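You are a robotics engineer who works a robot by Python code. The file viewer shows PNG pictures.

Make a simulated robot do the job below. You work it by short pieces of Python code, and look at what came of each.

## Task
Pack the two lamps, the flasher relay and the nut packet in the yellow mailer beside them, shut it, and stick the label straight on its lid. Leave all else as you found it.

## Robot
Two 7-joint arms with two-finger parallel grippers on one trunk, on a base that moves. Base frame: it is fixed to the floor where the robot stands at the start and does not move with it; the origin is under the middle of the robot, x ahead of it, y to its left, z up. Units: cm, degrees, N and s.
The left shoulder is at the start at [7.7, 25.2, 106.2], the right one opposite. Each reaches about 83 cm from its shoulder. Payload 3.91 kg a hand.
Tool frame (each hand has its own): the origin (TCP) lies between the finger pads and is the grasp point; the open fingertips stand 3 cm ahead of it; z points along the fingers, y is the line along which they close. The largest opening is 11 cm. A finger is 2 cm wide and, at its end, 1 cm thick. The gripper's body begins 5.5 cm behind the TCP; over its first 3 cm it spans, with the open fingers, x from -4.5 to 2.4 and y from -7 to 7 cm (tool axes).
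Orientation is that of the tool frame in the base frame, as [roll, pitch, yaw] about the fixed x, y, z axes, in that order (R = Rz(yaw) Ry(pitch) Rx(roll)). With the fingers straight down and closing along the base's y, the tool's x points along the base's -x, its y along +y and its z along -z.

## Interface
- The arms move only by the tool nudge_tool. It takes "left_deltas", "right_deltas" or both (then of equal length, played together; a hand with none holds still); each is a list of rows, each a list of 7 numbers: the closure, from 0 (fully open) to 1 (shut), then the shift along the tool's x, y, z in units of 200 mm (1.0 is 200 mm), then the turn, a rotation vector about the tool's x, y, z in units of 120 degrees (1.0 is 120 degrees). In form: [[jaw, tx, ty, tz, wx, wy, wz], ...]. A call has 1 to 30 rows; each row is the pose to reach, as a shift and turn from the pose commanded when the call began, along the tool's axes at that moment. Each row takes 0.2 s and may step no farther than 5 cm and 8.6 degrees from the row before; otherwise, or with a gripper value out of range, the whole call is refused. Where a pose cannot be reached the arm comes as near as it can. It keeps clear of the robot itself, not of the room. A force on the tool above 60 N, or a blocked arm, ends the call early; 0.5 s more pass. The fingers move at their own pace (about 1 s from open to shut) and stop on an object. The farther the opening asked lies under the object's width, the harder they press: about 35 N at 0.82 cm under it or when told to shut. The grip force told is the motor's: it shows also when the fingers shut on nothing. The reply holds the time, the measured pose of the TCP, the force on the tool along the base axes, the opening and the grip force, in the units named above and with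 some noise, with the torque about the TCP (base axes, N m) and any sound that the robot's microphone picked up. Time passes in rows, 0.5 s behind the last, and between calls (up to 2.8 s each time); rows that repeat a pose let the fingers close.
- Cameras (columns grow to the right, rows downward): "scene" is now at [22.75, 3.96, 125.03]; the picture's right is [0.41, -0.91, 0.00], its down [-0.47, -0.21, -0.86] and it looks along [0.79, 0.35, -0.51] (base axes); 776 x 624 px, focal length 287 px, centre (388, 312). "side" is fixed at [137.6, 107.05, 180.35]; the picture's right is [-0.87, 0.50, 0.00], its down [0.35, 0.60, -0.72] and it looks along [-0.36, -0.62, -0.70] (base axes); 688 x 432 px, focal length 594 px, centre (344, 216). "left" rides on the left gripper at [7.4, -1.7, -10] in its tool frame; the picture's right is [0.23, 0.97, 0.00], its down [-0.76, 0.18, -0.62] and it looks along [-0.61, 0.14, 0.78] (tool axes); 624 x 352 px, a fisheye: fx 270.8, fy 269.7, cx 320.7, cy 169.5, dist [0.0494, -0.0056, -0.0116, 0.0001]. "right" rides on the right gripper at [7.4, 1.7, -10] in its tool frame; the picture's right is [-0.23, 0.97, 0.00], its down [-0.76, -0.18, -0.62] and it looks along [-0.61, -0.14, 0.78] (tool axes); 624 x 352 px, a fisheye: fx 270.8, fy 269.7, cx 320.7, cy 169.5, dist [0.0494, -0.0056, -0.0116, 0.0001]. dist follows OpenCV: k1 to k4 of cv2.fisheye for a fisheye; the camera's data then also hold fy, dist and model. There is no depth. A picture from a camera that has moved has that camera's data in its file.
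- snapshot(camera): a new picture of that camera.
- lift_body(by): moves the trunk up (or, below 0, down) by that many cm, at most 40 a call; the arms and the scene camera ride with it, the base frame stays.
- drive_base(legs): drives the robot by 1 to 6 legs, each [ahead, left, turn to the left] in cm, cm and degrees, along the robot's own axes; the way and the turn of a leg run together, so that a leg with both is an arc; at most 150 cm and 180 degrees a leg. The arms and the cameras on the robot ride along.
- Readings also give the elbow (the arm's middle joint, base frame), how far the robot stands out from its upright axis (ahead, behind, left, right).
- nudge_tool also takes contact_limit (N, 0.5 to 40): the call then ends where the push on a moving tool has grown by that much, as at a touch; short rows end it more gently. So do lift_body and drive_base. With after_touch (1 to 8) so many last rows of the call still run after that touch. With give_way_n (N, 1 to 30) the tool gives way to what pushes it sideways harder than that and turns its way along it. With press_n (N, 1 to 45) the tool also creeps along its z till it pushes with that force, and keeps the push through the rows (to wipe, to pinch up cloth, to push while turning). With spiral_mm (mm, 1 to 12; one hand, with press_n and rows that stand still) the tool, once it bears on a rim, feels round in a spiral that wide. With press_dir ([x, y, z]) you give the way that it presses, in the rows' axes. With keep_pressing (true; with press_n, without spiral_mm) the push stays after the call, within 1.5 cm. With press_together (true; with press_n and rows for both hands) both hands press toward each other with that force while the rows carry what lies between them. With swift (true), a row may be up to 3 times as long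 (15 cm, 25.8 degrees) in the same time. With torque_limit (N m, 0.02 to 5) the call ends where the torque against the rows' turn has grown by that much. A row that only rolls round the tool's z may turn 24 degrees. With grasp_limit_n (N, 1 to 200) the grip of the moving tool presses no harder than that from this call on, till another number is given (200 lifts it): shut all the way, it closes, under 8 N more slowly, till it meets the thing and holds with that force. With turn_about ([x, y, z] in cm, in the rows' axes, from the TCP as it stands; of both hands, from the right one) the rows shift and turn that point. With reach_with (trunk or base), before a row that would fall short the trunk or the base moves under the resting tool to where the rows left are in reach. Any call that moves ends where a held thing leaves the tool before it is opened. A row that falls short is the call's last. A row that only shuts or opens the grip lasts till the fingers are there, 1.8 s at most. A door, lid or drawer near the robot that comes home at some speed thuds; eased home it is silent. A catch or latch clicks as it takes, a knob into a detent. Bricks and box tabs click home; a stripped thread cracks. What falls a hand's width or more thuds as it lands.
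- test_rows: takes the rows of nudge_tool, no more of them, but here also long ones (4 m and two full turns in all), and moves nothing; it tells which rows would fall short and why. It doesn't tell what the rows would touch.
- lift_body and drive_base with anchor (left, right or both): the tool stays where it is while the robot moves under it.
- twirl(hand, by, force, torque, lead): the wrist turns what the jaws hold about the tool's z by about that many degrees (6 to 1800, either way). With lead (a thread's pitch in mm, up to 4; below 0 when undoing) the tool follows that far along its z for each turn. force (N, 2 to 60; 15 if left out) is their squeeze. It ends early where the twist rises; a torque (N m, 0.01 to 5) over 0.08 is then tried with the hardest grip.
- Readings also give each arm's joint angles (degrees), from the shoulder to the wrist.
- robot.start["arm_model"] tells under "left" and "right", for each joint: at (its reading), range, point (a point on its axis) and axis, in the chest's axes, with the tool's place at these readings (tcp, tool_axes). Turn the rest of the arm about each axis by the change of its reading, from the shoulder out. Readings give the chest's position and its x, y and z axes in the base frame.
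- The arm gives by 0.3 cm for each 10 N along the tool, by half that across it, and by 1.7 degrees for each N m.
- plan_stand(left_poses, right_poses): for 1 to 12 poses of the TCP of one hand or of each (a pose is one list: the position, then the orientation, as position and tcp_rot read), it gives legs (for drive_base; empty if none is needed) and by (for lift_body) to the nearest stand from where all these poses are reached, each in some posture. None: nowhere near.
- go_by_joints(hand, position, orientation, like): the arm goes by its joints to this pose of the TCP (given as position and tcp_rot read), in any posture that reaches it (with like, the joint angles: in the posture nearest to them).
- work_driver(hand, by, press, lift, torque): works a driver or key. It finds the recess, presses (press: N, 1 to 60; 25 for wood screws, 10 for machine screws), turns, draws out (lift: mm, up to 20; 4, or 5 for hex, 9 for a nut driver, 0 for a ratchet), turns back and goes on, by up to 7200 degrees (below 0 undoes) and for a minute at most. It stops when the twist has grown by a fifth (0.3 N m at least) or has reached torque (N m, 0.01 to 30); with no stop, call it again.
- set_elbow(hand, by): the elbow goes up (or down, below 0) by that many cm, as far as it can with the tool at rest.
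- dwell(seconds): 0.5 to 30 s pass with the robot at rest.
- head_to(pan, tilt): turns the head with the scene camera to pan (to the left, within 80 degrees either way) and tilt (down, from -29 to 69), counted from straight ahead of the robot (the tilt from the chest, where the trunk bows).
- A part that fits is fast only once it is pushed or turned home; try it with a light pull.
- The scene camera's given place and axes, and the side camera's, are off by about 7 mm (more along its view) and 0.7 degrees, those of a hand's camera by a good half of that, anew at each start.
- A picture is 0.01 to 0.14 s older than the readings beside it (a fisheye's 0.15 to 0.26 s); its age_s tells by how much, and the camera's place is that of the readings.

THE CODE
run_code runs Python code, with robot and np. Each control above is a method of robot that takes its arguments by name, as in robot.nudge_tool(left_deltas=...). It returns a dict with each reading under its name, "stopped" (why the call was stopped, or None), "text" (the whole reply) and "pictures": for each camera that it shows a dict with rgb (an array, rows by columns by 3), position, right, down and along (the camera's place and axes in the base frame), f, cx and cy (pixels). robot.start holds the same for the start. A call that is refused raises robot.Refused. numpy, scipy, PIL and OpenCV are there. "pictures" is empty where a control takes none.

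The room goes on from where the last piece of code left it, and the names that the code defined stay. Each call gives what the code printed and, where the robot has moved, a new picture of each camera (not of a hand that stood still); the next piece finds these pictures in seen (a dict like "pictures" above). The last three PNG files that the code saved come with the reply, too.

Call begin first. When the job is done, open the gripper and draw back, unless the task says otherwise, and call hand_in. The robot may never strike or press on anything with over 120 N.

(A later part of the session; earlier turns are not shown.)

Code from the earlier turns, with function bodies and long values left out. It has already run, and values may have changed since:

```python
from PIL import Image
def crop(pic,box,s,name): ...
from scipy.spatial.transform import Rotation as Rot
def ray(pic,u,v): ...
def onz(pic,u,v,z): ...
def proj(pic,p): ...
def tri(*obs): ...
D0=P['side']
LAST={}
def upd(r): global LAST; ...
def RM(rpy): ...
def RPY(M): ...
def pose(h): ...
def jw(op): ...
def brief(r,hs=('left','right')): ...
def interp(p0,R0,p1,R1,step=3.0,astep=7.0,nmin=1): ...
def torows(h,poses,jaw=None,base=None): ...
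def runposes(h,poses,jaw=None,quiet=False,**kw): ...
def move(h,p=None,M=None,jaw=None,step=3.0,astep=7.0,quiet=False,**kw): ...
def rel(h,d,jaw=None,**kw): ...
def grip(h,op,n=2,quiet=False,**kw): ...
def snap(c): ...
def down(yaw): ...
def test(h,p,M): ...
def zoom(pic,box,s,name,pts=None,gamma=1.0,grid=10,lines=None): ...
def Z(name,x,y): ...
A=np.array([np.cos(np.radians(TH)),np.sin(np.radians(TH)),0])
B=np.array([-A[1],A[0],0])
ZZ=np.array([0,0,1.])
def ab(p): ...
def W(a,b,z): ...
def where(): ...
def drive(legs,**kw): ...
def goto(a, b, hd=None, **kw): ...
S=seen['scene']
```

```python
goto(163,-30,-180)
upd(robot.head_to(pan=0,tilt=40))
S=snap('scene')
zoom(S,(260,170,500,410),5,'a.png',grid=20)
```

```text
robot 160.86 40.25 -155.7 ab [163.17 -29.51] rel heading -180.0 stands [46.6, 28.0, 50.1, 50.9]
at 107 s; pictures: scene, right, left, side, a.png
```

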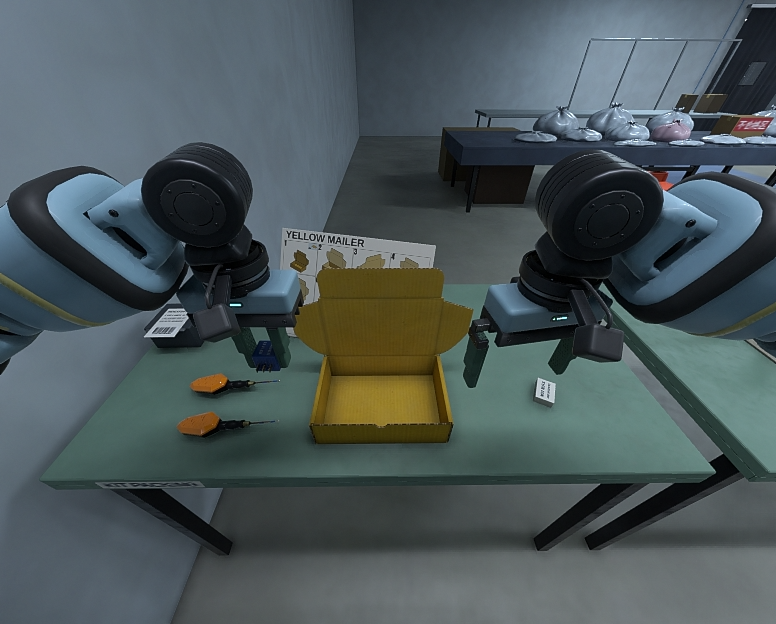

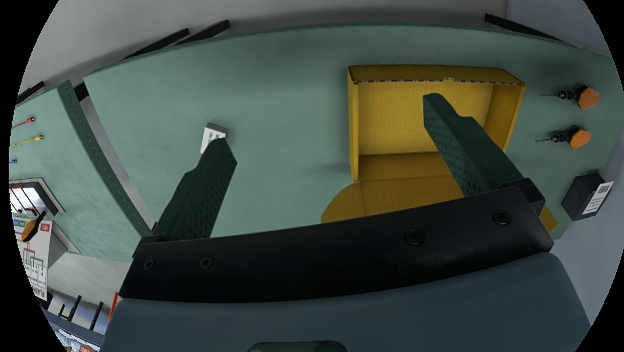

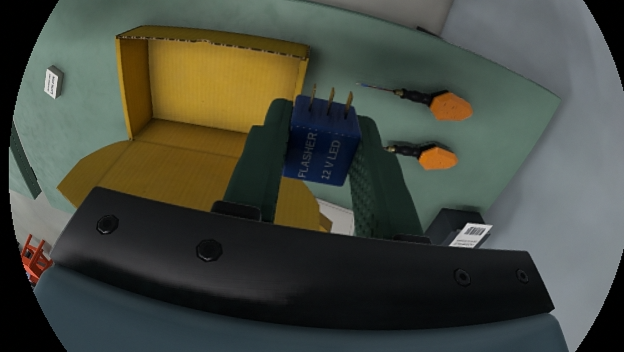

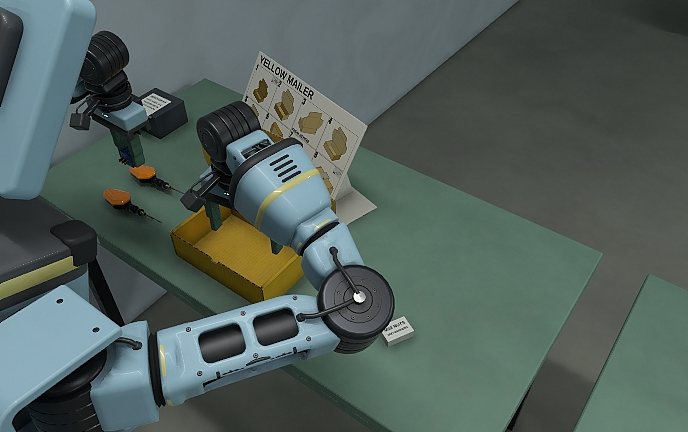

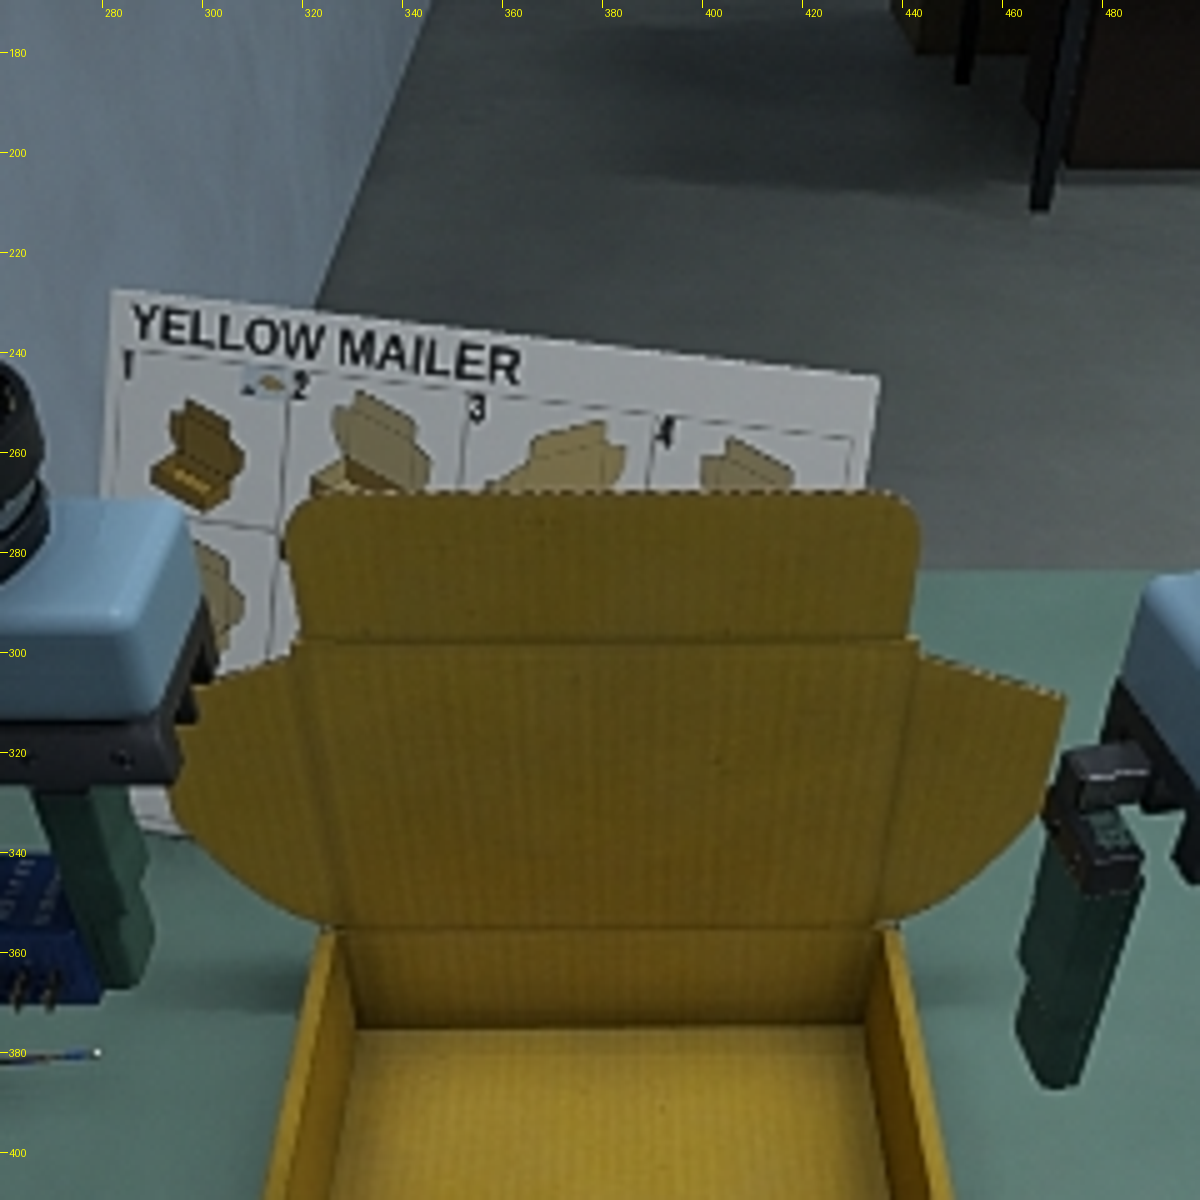

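```python
O=W(120,-30,80); RF=np.array([-A,-B,ZZ]).T   # work frame: x forward, y left, z above bench
def f(p): return RF.T@(np.array(p,float)-O)
def fpic(pic):
    if pic.get('wf'): return pic
    q=dict(pic); q['wf']=True; q['position']=f(pic['position'])
    for k in('right','down','along'): q[k]=RF.T@np.array(pic[k])
    return q
def pose(h): return f(LAST[h+'_position']),RF.T@RM(LAST[h+'_tcp_rot'])
def force(h): return RF.T@np.array(LAST[h+'_contact_force'])
def snap(c):
    r=robot.snapshot(camera=c); q=fpic(r['pictures'][c])
    if c in('left','right'): q['tool']=pose(c)
    return q
def brief(r,hs=('left','right')):
    if r.get('stopped'): print('STOPPED:',r['stopped'])
    for h in hs:
        p,M=pose(h)
        print(h,'p',p,'z',M[:,2],'y',M[:,1],'F',force(h),'T',RF.T@np.array(r[h+'_wrist_torque']),'open',r[h+'_opening'],'grip',r[h+'_grip_force'],'elb',f(r[h+'_elbow']).round(0))
    for k in r:
        if 'sound' in k or 'hear' in k or 'micro' in k: print(k,r[k])
def world(p,M): return [float(x) for x in RF@np.array(p,float)+O],[float(x) for x in RPY(RF@M)]
brief(LAST)
S1=snap('scene');D0f=fpic(D0)
zoom(S1,(280,250,490,460),5,'a.png',grid=20)
zoom(D0f,(160,100,350,320),5,'b.png',grid=20)
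print(robot.snapshot(camera='left').keys())
```

```text
left p [-1.16 15.36 32.08] z [ 0.  0. -1.] y [0.01 1.   0.  ] F [-0.1  -0.94  0.1 ] T [-0.02  0.02 -0.02] open 2.95 grip 20.9 elb [-11.  42.  39.]
right p [ -3.38 -16.58  31.87] z [-0.  0. -1.] y [-0.16  0.99  0.  ] F [-0.45 -0.02  0.3 ] T [-0.02 -0.01 -0.01] open 11.0 grip 0.0 elb [-12. -44.  39.]
dict_keys(['stopped', 'text', 'taken', 'pictures'])
at 107 s; pictures: a.png, b.png
```

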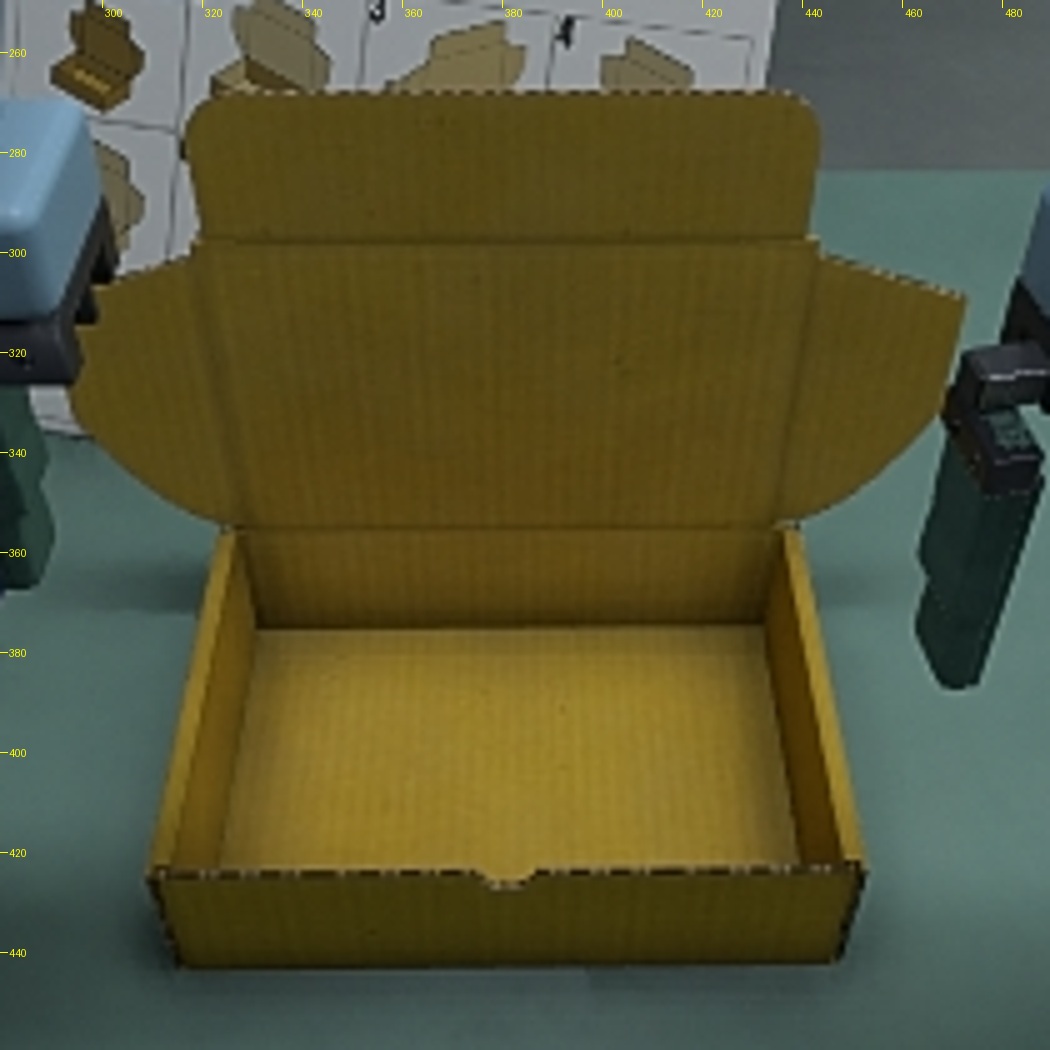

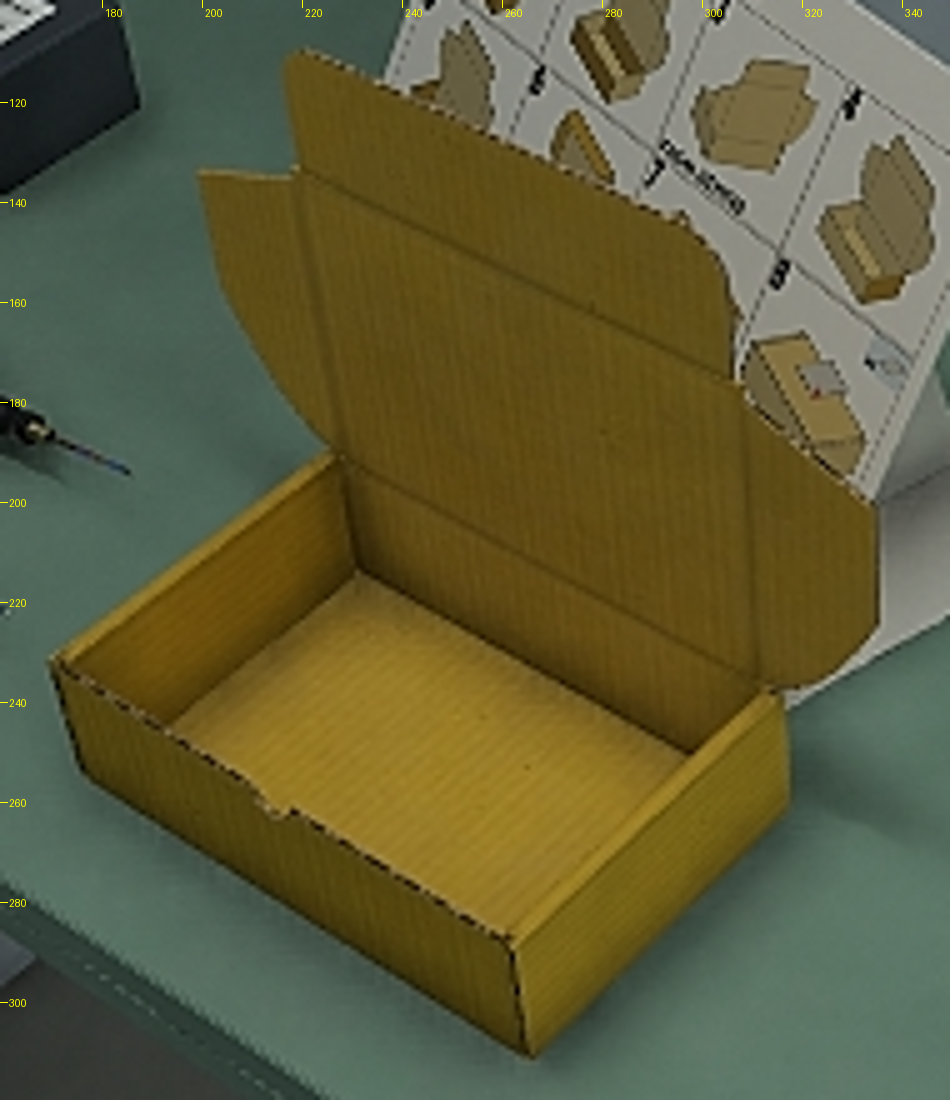

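```python
for n,(a,b) in dict(FLt=((148,877),(50,662)),FRt=((866,870),(514,943)),FLb=((177,967),(82,772)),FRb=((841,962),(530,1058)),BLi=((257,628),(358,568)),BLt=((235,530),(342,455)),BRt=((800,527),(778,690)),lidL=((196,241),(295,168)),lidR=((818,240),(738,382)),flapR=((966,296),(876,503)),notch=((507,885),(275,815)),tuckL=((215,92),(305,48)),tuckR=((790,92),(700,228))).items():
    print(n,*tri(Z('a.png',*a),Z('b.png',*b)))
print(tri((S1,282,228),(D0f,260,51)),tri((S1,435.5,245),(D0f,367.5,126)))
print(f([81.64,18.61,106.32]),f([88.17,-22.31,106.31]))
```

```text
FLt [ 2.61 14.97  5.55] [0.12, 0.12]
FRt [  2.   -13.3    6.88] [0.11, 0.11]
FLb [ 2.56 14.98 -1.75] [0.18, 0.18]
FRb [  1.94 -13.32  -0.6 ] [0.07, 0.07]
BLi [20.21 14.15 -1.67] [0.03, 0.03]
BLt [20.73 14.41  5.37] [0.06, 0.06]
BRt [ 19.44 -13.24   6.95] [0.0, 0.0]
lidL [20.19 13.35 23.41] [0.31, 0.31]
lidR [ 19.4  -12.02  24.12] [0.16, 0.16]
flapR [ 19.61 -18.67  21.  ] [0.14, 0.14]
notch [2.32 0.7  5.13] [0.03, 0.03]
tuckL [20.3  11.52 30.36] [0.38, 0.38]
tuckR [ 19.77 -10.22  30.78] [0.2, 0.2]
(array([51.12, 28.92, 24.74]), [0.57, 0.57]) (array([ 39.09, -13.04,  25.53]), [0.41, 0.41])
[ 37.93 -13.37  26.32] [48.82 26.62 26.31]
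at 107 s; pictures: none, as the robot has not moved
```

```python
def tilt(yaw,pitch,roll=0):
    # fingers down, then tipped by pitch toward heading yaw
    return Rot.from_euler('z',yaw,degrees=True).as_matrix()@Rot.from_euler('y',-pitch,degrees=True).as_matrix()@np.diag([-1.,1,-1])@Rot.from_euler('z',roll,degrees=True).as_matrix()
goto(156,-30)
brief(LAST)
CAM={'left':np.array([7.4,-1.7,-10]),'right':np.array([7.4,1.7,-10])}
M=tilt(10,15);print(M[:,2])
p=np.array([19,-3,46])-M@CAM['right'];print(p)
test('right',p,M)
```

```text
robot 154.38 36.88 -156.0 ab [155.88 -29.92] rel heading -180.3 stands [46.5, 28.0, 50.2, 50.9]
left p [ 5.94 15.66 32.09] z [ 0.  0. -1.] y [0.01 1.   0.  ] F [0.17 0.14 0.1 ] T [ 0.02 -0.05 -0.01] open 2.95 grip 20.3 elb [-3. 42. 39.]
right p [  3.62 -16.29  31.89] z [-0.  0. -1.] y [-0.16  0.99  0.  ] F [ 0.12  0.27 -0.6 ] T [-0.    0.01  0.  ] open 11.0 grip 0.1 elb [ -5. -44.  39.]
[ 0.25  0.04 -0.97]
[28.88 -2.98 38.26]
every row is in reach
at 108 s; pictures: scene, right, left, side
```

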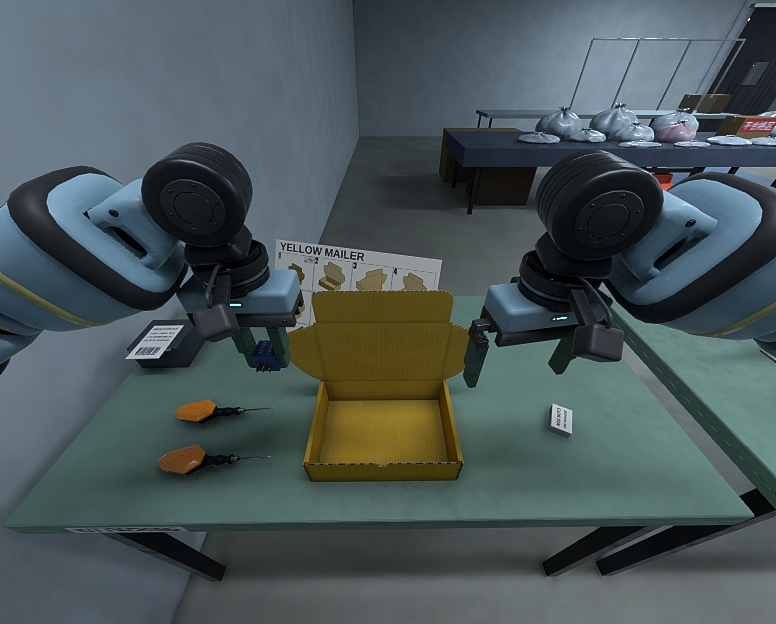

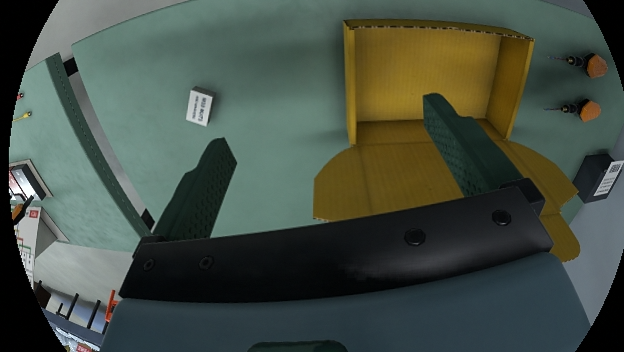

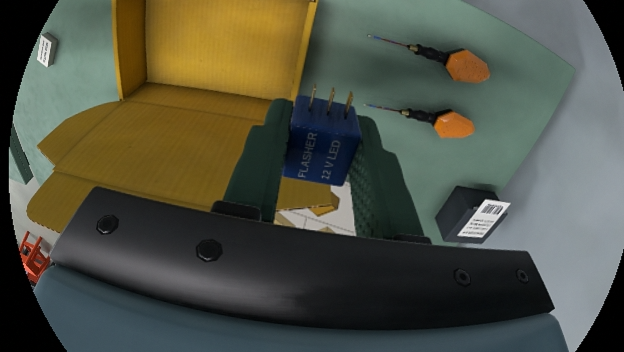

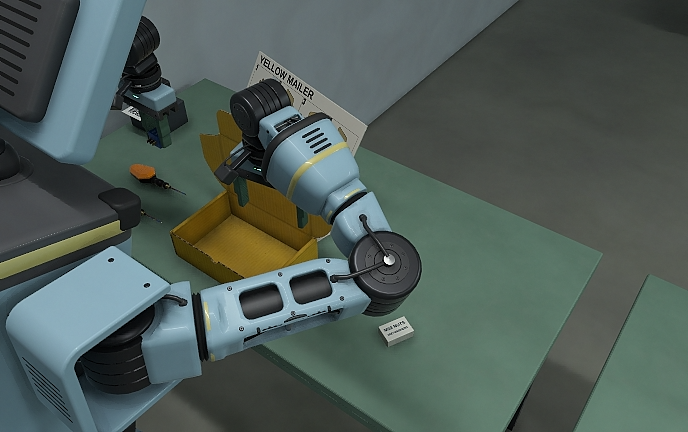

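```python
move('left',[5,24,32])
move('right',[6,-12,39])
move('right',p,M)
upd(robot.dwell(seconds=0.5))
R1=snap('right')
def rot180(pic,box,s,name):
    im=Image.fromarray(pic['rgb']).crop(box).rotate(180); im.resize((int(im.width*s),int(im.height*s)),Image.LANCZOS).save(name)
rot180(R1,(130,0,560,260),3.5,'a.png')
```

```text
left p [ 4.98 24.03 32.05] z [-0. -0. -1.] y [ 0.01  1.   -0.  ] F [-0.51 -0.65  0.1 ] T [-0.02  0.02 -0.03] open 2.95 grip 20.4 elb [-10.  50.  43.]
right p [  6.   -11.97  39.  ] z [-0.01 -0.   -1.  ] y [-0.16  0.99 -0.  ] F [ 0.87 -0.5   0.4 ] T [0.02 0.   0.  ] open 11.0 grip 0.0 elb [ -3. -40.  49.]
right p [28.91 -2.96 38.5 ] z [ 0.25  0.05 -0.97] y [-0.18  0.98  0.  ] F [-0.21  0.75  0.3 ] T [ 0.01  0.   -0.02] open 11.0 grip 0.1 elb [ -0. -21.  49.]
at 113 s; pictures: scene, right, left, side, a.png
```

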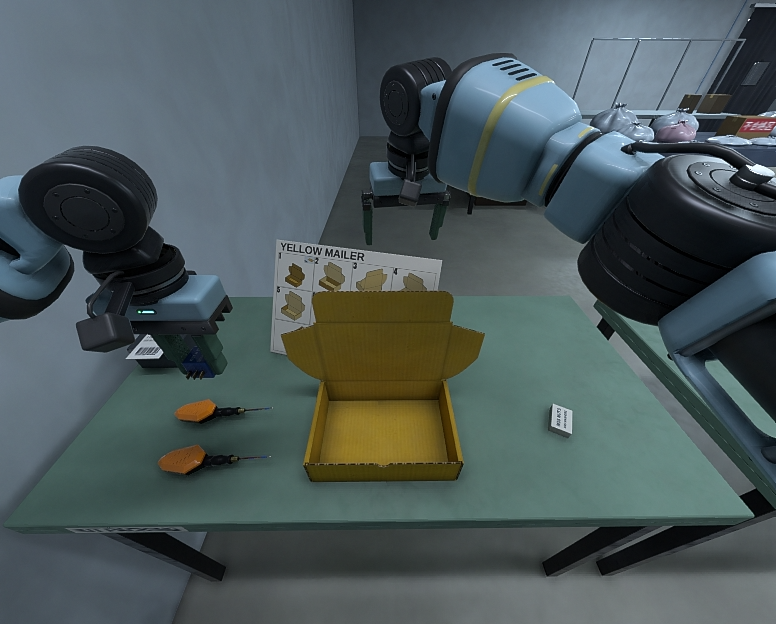

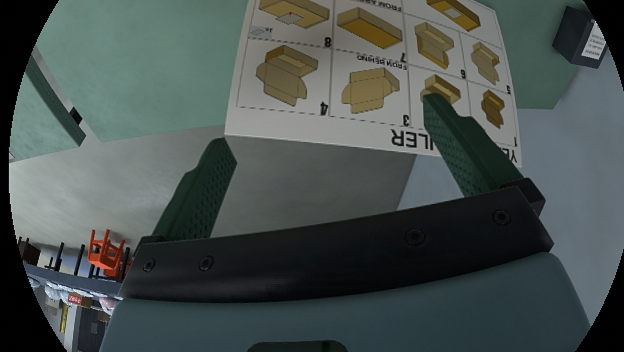

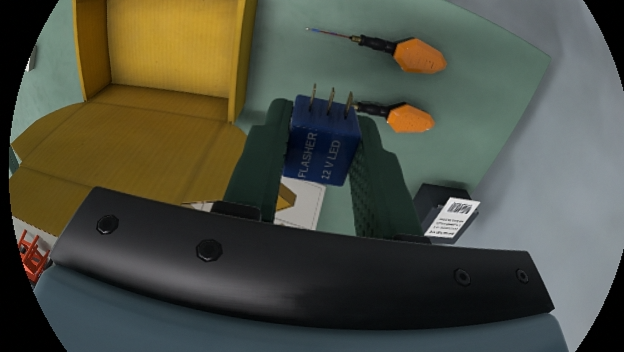

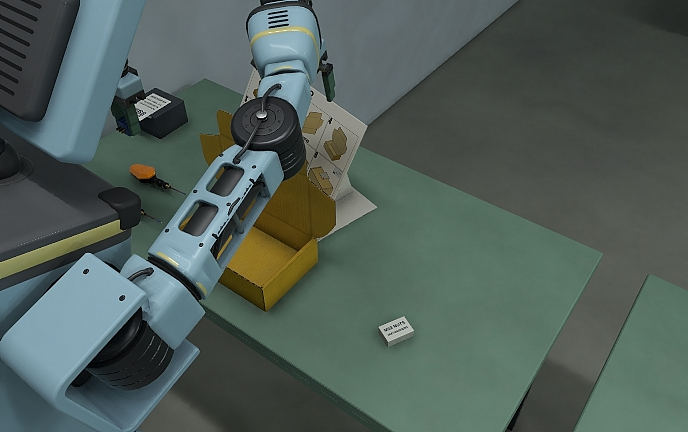

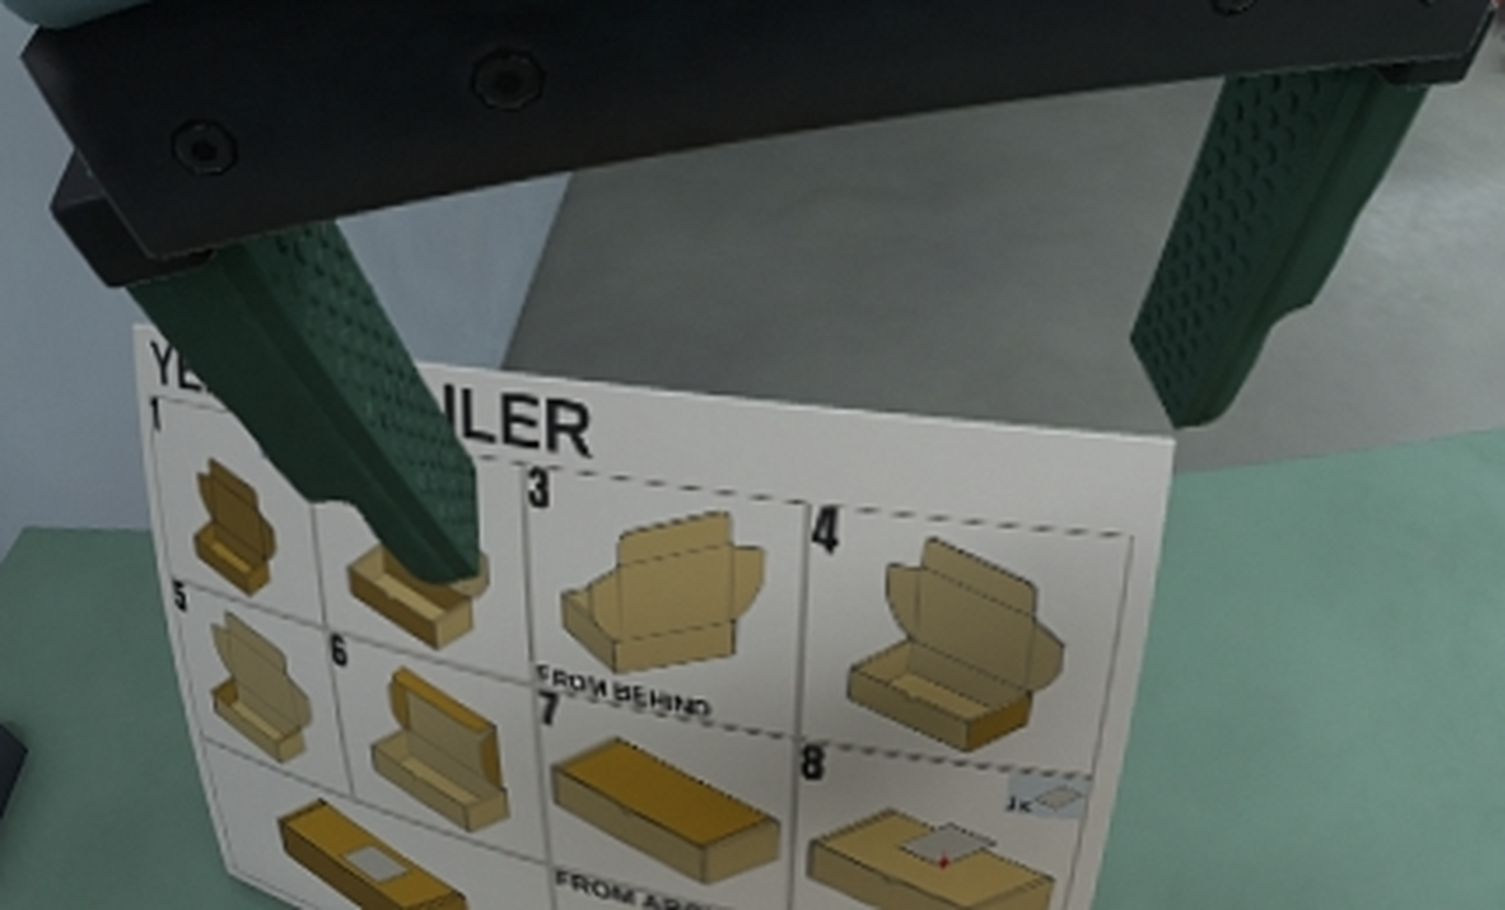

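```python
M=tilt(16,-3)
p=np.array([21,3,46])-M@CAM['right'];print(p)
test('right',p,M)
move('right',p,M)
upd(robot.dwell(seconds=0.5))
R2=snap('right')
rot180(R2,(130,0,560,260),3.5,'a.png')
```

```text
[28.07  3.26 35.63]
right hand would fall short: row 1 (row 1: the arm is stretched; short by 4.9 cm and 13.0 degrees; no clear posture reaches the last pose from here; it does with the base 20.0 cm ahead and 0.0 to the left; it does with the tool turned by [-19.0, 23.0, 0.0] degrees about the base axes; with reach_with the robot looks for a place from which the rows are in reach)
right p [28.71 -1.14 37.61] z [ 0.17  0.03 -0.98] y [-0.21  0.98 -0.  ] F [-0.14  0.17 -0.5 ] T [ 0.01 -0.03 -0.01] open 11.0 grip 0.0 elb [ -2. -15.  49.]
  !! off by 4.87 cm 13.6 deg
at 115 s; pictures: scene, right, side, a.png
```

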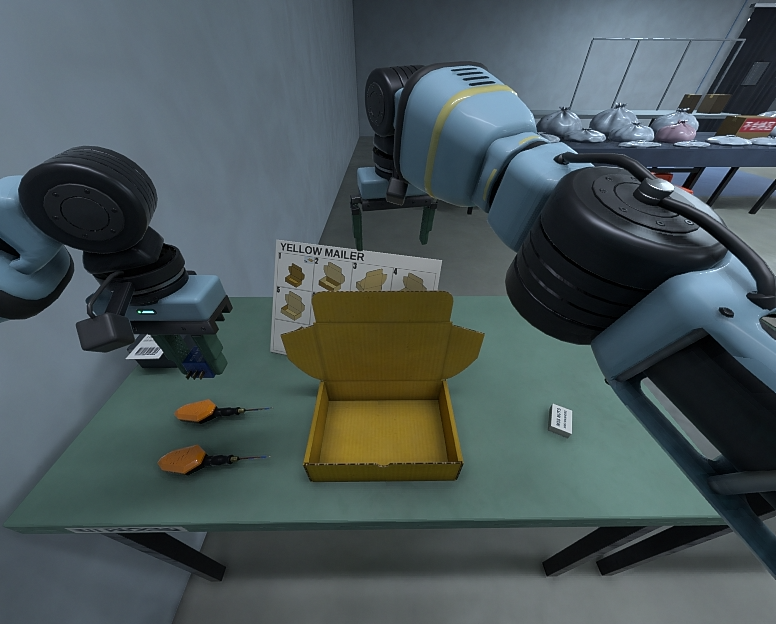

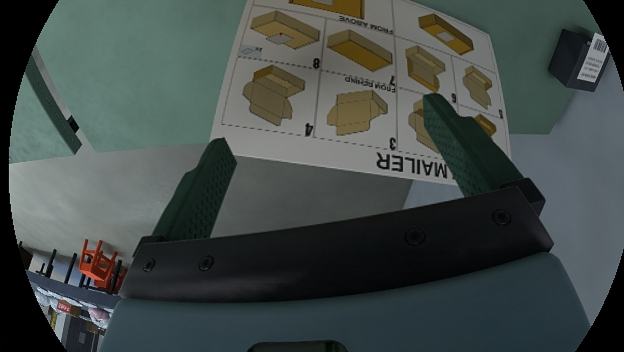

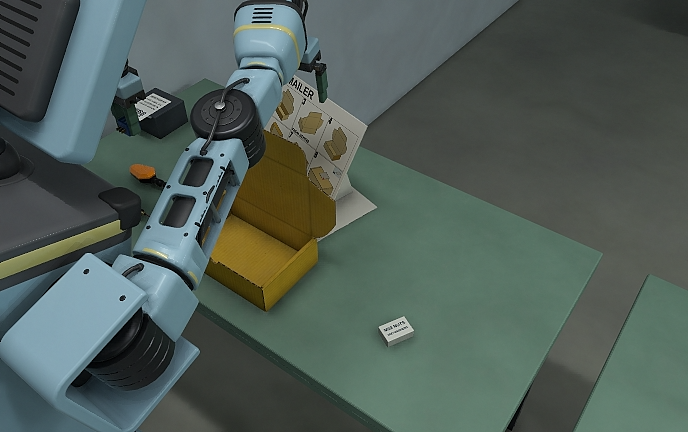

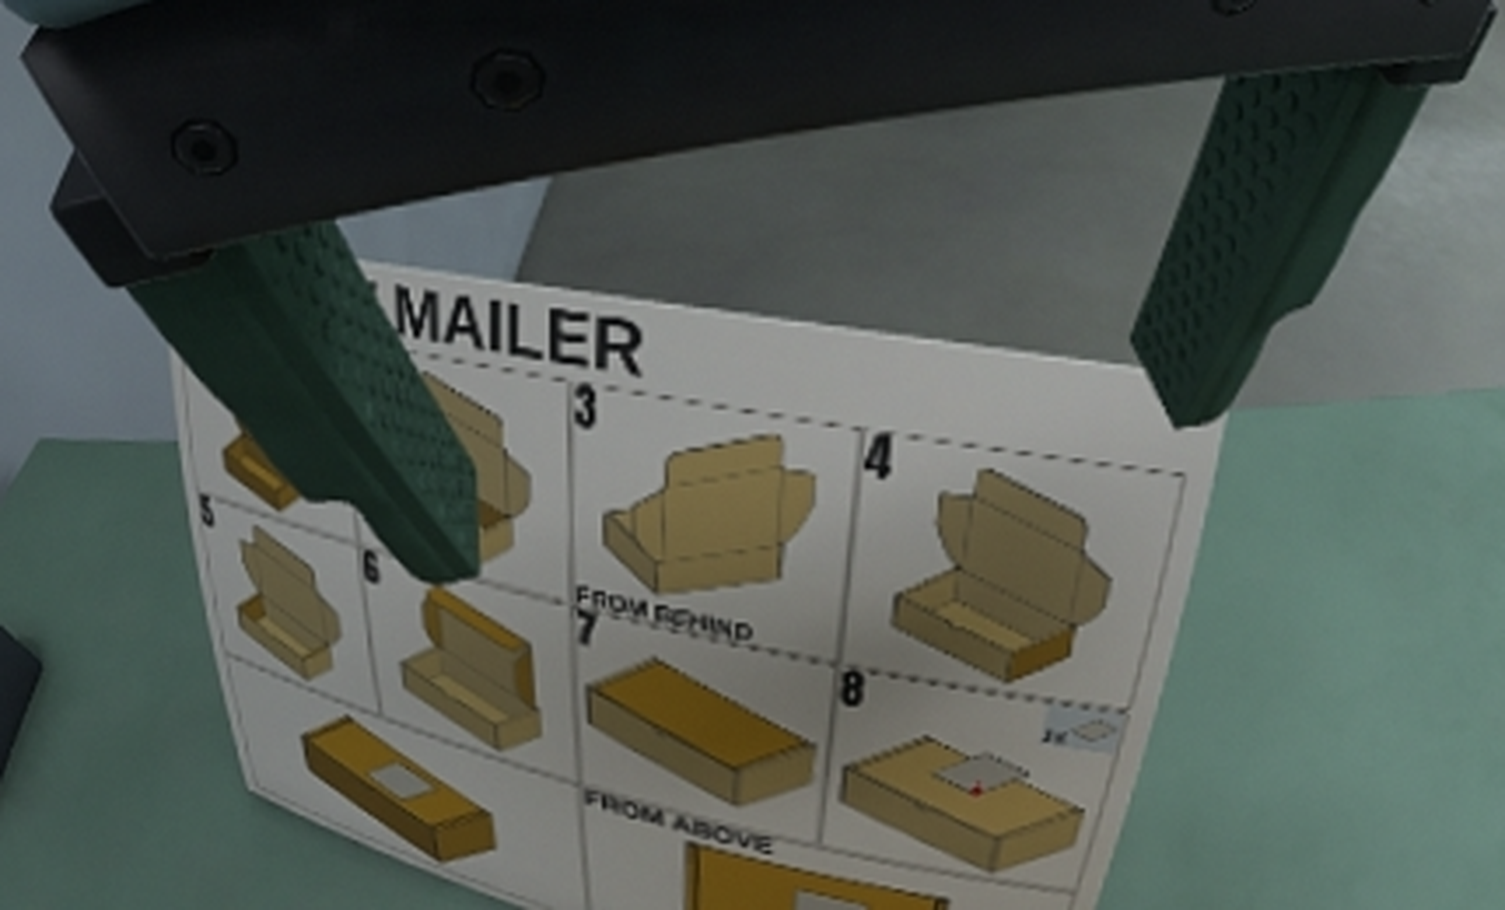

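```python
def reachable(h,poses,verbose=True):
    # test at most 30 rows
    idx=np.unique(np.linspace(0,len(poses)-1,min(len(poses),30)).round().astype(int))
    r=robot.test_rows(**{h+'_deltas':torows(h,[poses[i] for i in idx])})
    ok='every row is in reach' in r['text']
    if not ok and verbose: print('UNREACHABLE',r['text'][:600])
    return ok
class Unreach(Exception): pass
def move(h,p=None,M=None,jaw=None,step=3.0,astep=7.0,quiet=False,check=True,**kw):
    p0,R0=pose(h)
    p=p0 if p is None else np.array(p,float); M=R0 if M is None else M
    ps=interp(p0,R0,p,M,step,astep)
    if check and not reachable(h,ps): raise Unreach(h)
    r=runposes(h,ps,jaw,quiet,**kw)
    if not r['stopped']:
        p1,R1=pose(h); e=np.linalg.norm(p1-p); ea=np.degrees(Rot.from_matrix(R1.T@M).magnitude())
        if e>0.4 or ea>1.5: print('  !! off by %.2f cm %.1f deg'%(e,ea))
    return r
def settle(t=0.5): return upd(robot.dwell(seconds=t))
M=tilt(16,-2)
move('right',[23,-6,37.5],M)
settle()
R3=snap('right')
rot180(R3,(200,0,560,220),4,'a.png')
```

```text
right p [22.95 -5.97 37.46] z [-0.03 -0.01 -1.  ] y [-0.27  0.96 -0.  ] F [-0.01  0.22 -0.4 ] T [0.01 0.03 0.03] open 11.0 grip 0.1 elb [  0. -24.  48.]
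at 116 s; pictures: scene, right, side, a.png
```

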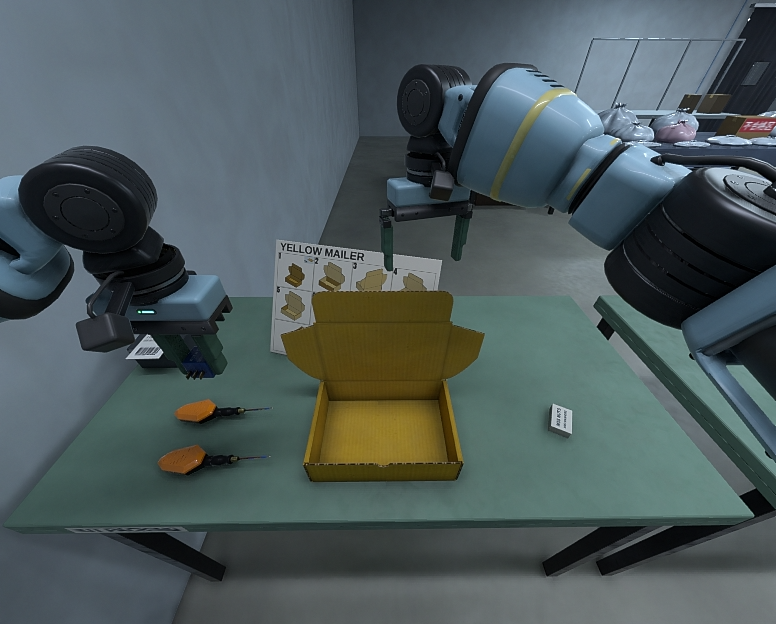

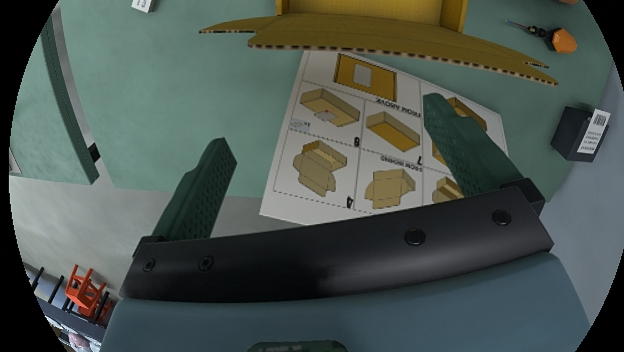

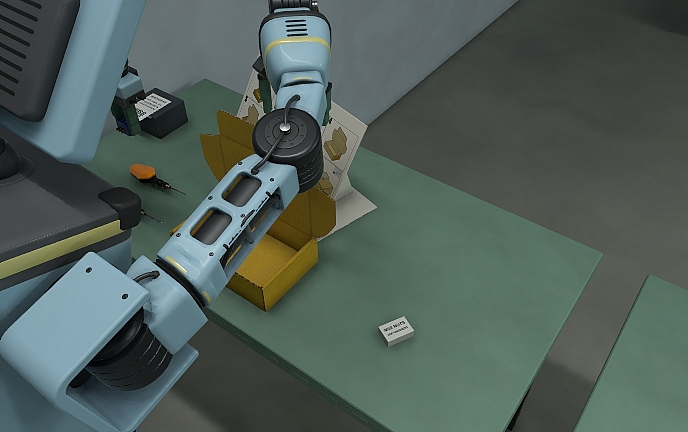

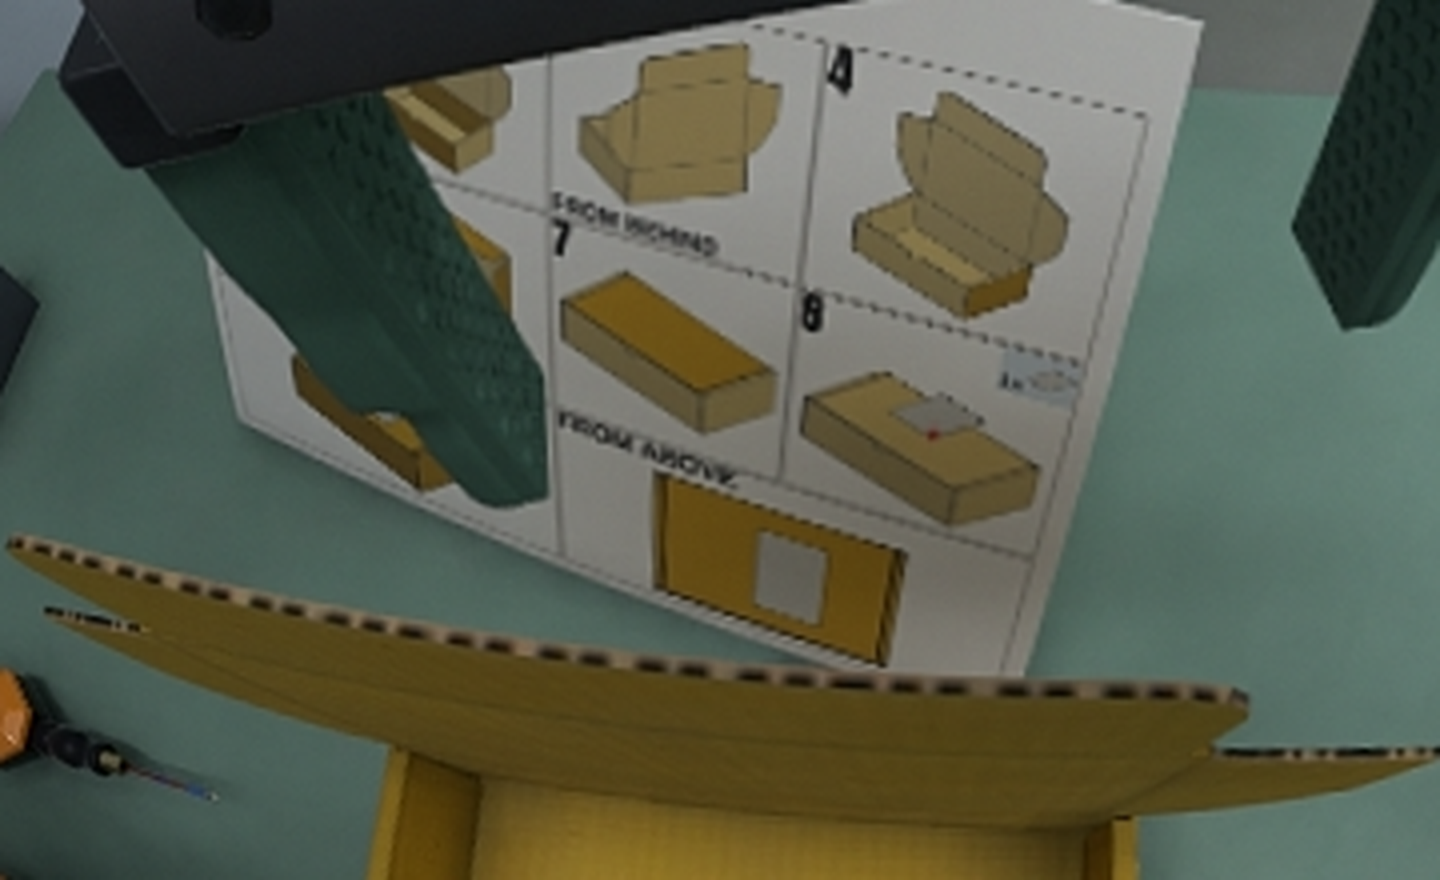

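```python
move('right',[6,-10,38],tilt(10,0))
upd(robot.lift_body(by=-8));brief(LAST)
move('left',[4,30,28],down(0))
RV=[]
for p,M in [([6,-2,24],tilt(0,0)),([6,-12,23],tilt(60,5)),([3,0,22],tilt(-45,5))]:
    move('right',p,M);settle();RV.append(snap('right'))
for i,v in enumerate(RV): zoom(v,(0,0,624,260),2.5,f'r{i}.png',grid=40)
```

```text
right p [  6.   -10.06  38.05] z [ 0.  0. -1.] y [-0.18  0.98  0.  ] F [ 0.57 -0.92 -0.1 ] T [-0.01  0.04 -0.01] open 11.0 grip 0.1 elb [ -3. -39.  50.]
left p [ 5.17 23.99 24.14] z [-0. -0. -1.] y [ 0.01  1.   -0.  ] F [-0.06  0.36 -0.5 ] T [-0.   -0.01  0.  ] open 2.95 grip 20.3 elb [-7. 50. 29.]
right p [  6.   -10.07  30.  ] z [-0.    0.01 -1.  ] y [-0.18  0.98  0.01] F [-0.51 -0.65 -0.2 ] T [-0.02  0.01 -0.03] open 11.0 grip 0.1 elb [  1. -38.  35.]
left p [ 3.94 30.07 27.77] z [ 0.  0. -1.] y [-0.01  1.    0.  ] F [ 1.04 -0.36  0.6 ] T [-0.04  0.03  0.  ] open 2.95 grip 20.3 elb [-12.  53.  34.]
right p [ 6.01 -1.94 24.13] z [-0.   -0.01 -1.  ] y [ 0.    1.   -0.01] F [ 0.5  -1.32  0.4 ] T [-0.    0.01  0.03] open 11.0 grip 0.1 elb [  3. -32.  37.]
right p [  5.9  -11.96  23.04] z [ 0.05  0.08 -1.  ] y [-0.87  0.5  -0.  ] F [-0.14 -1.03  0.1 ] T [ 0.05  0.03 -0.01] open 11.0 grip 0.0 elb [ -1. -43.  34.]
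right p [ 2.96  0.01 21.87] z [ 0.06 -0.07 -1.  ] y [ 0.71  0.7  -0.  ] F [-0.29 -0.64  0.  ] T [-0.    0.01 -0.03] open 11.0 grip 0.2 elb [  3. -29.  37.]
at 129 s; pictures: scene, right, left, side, r0.png, r1.png, r2.png
```

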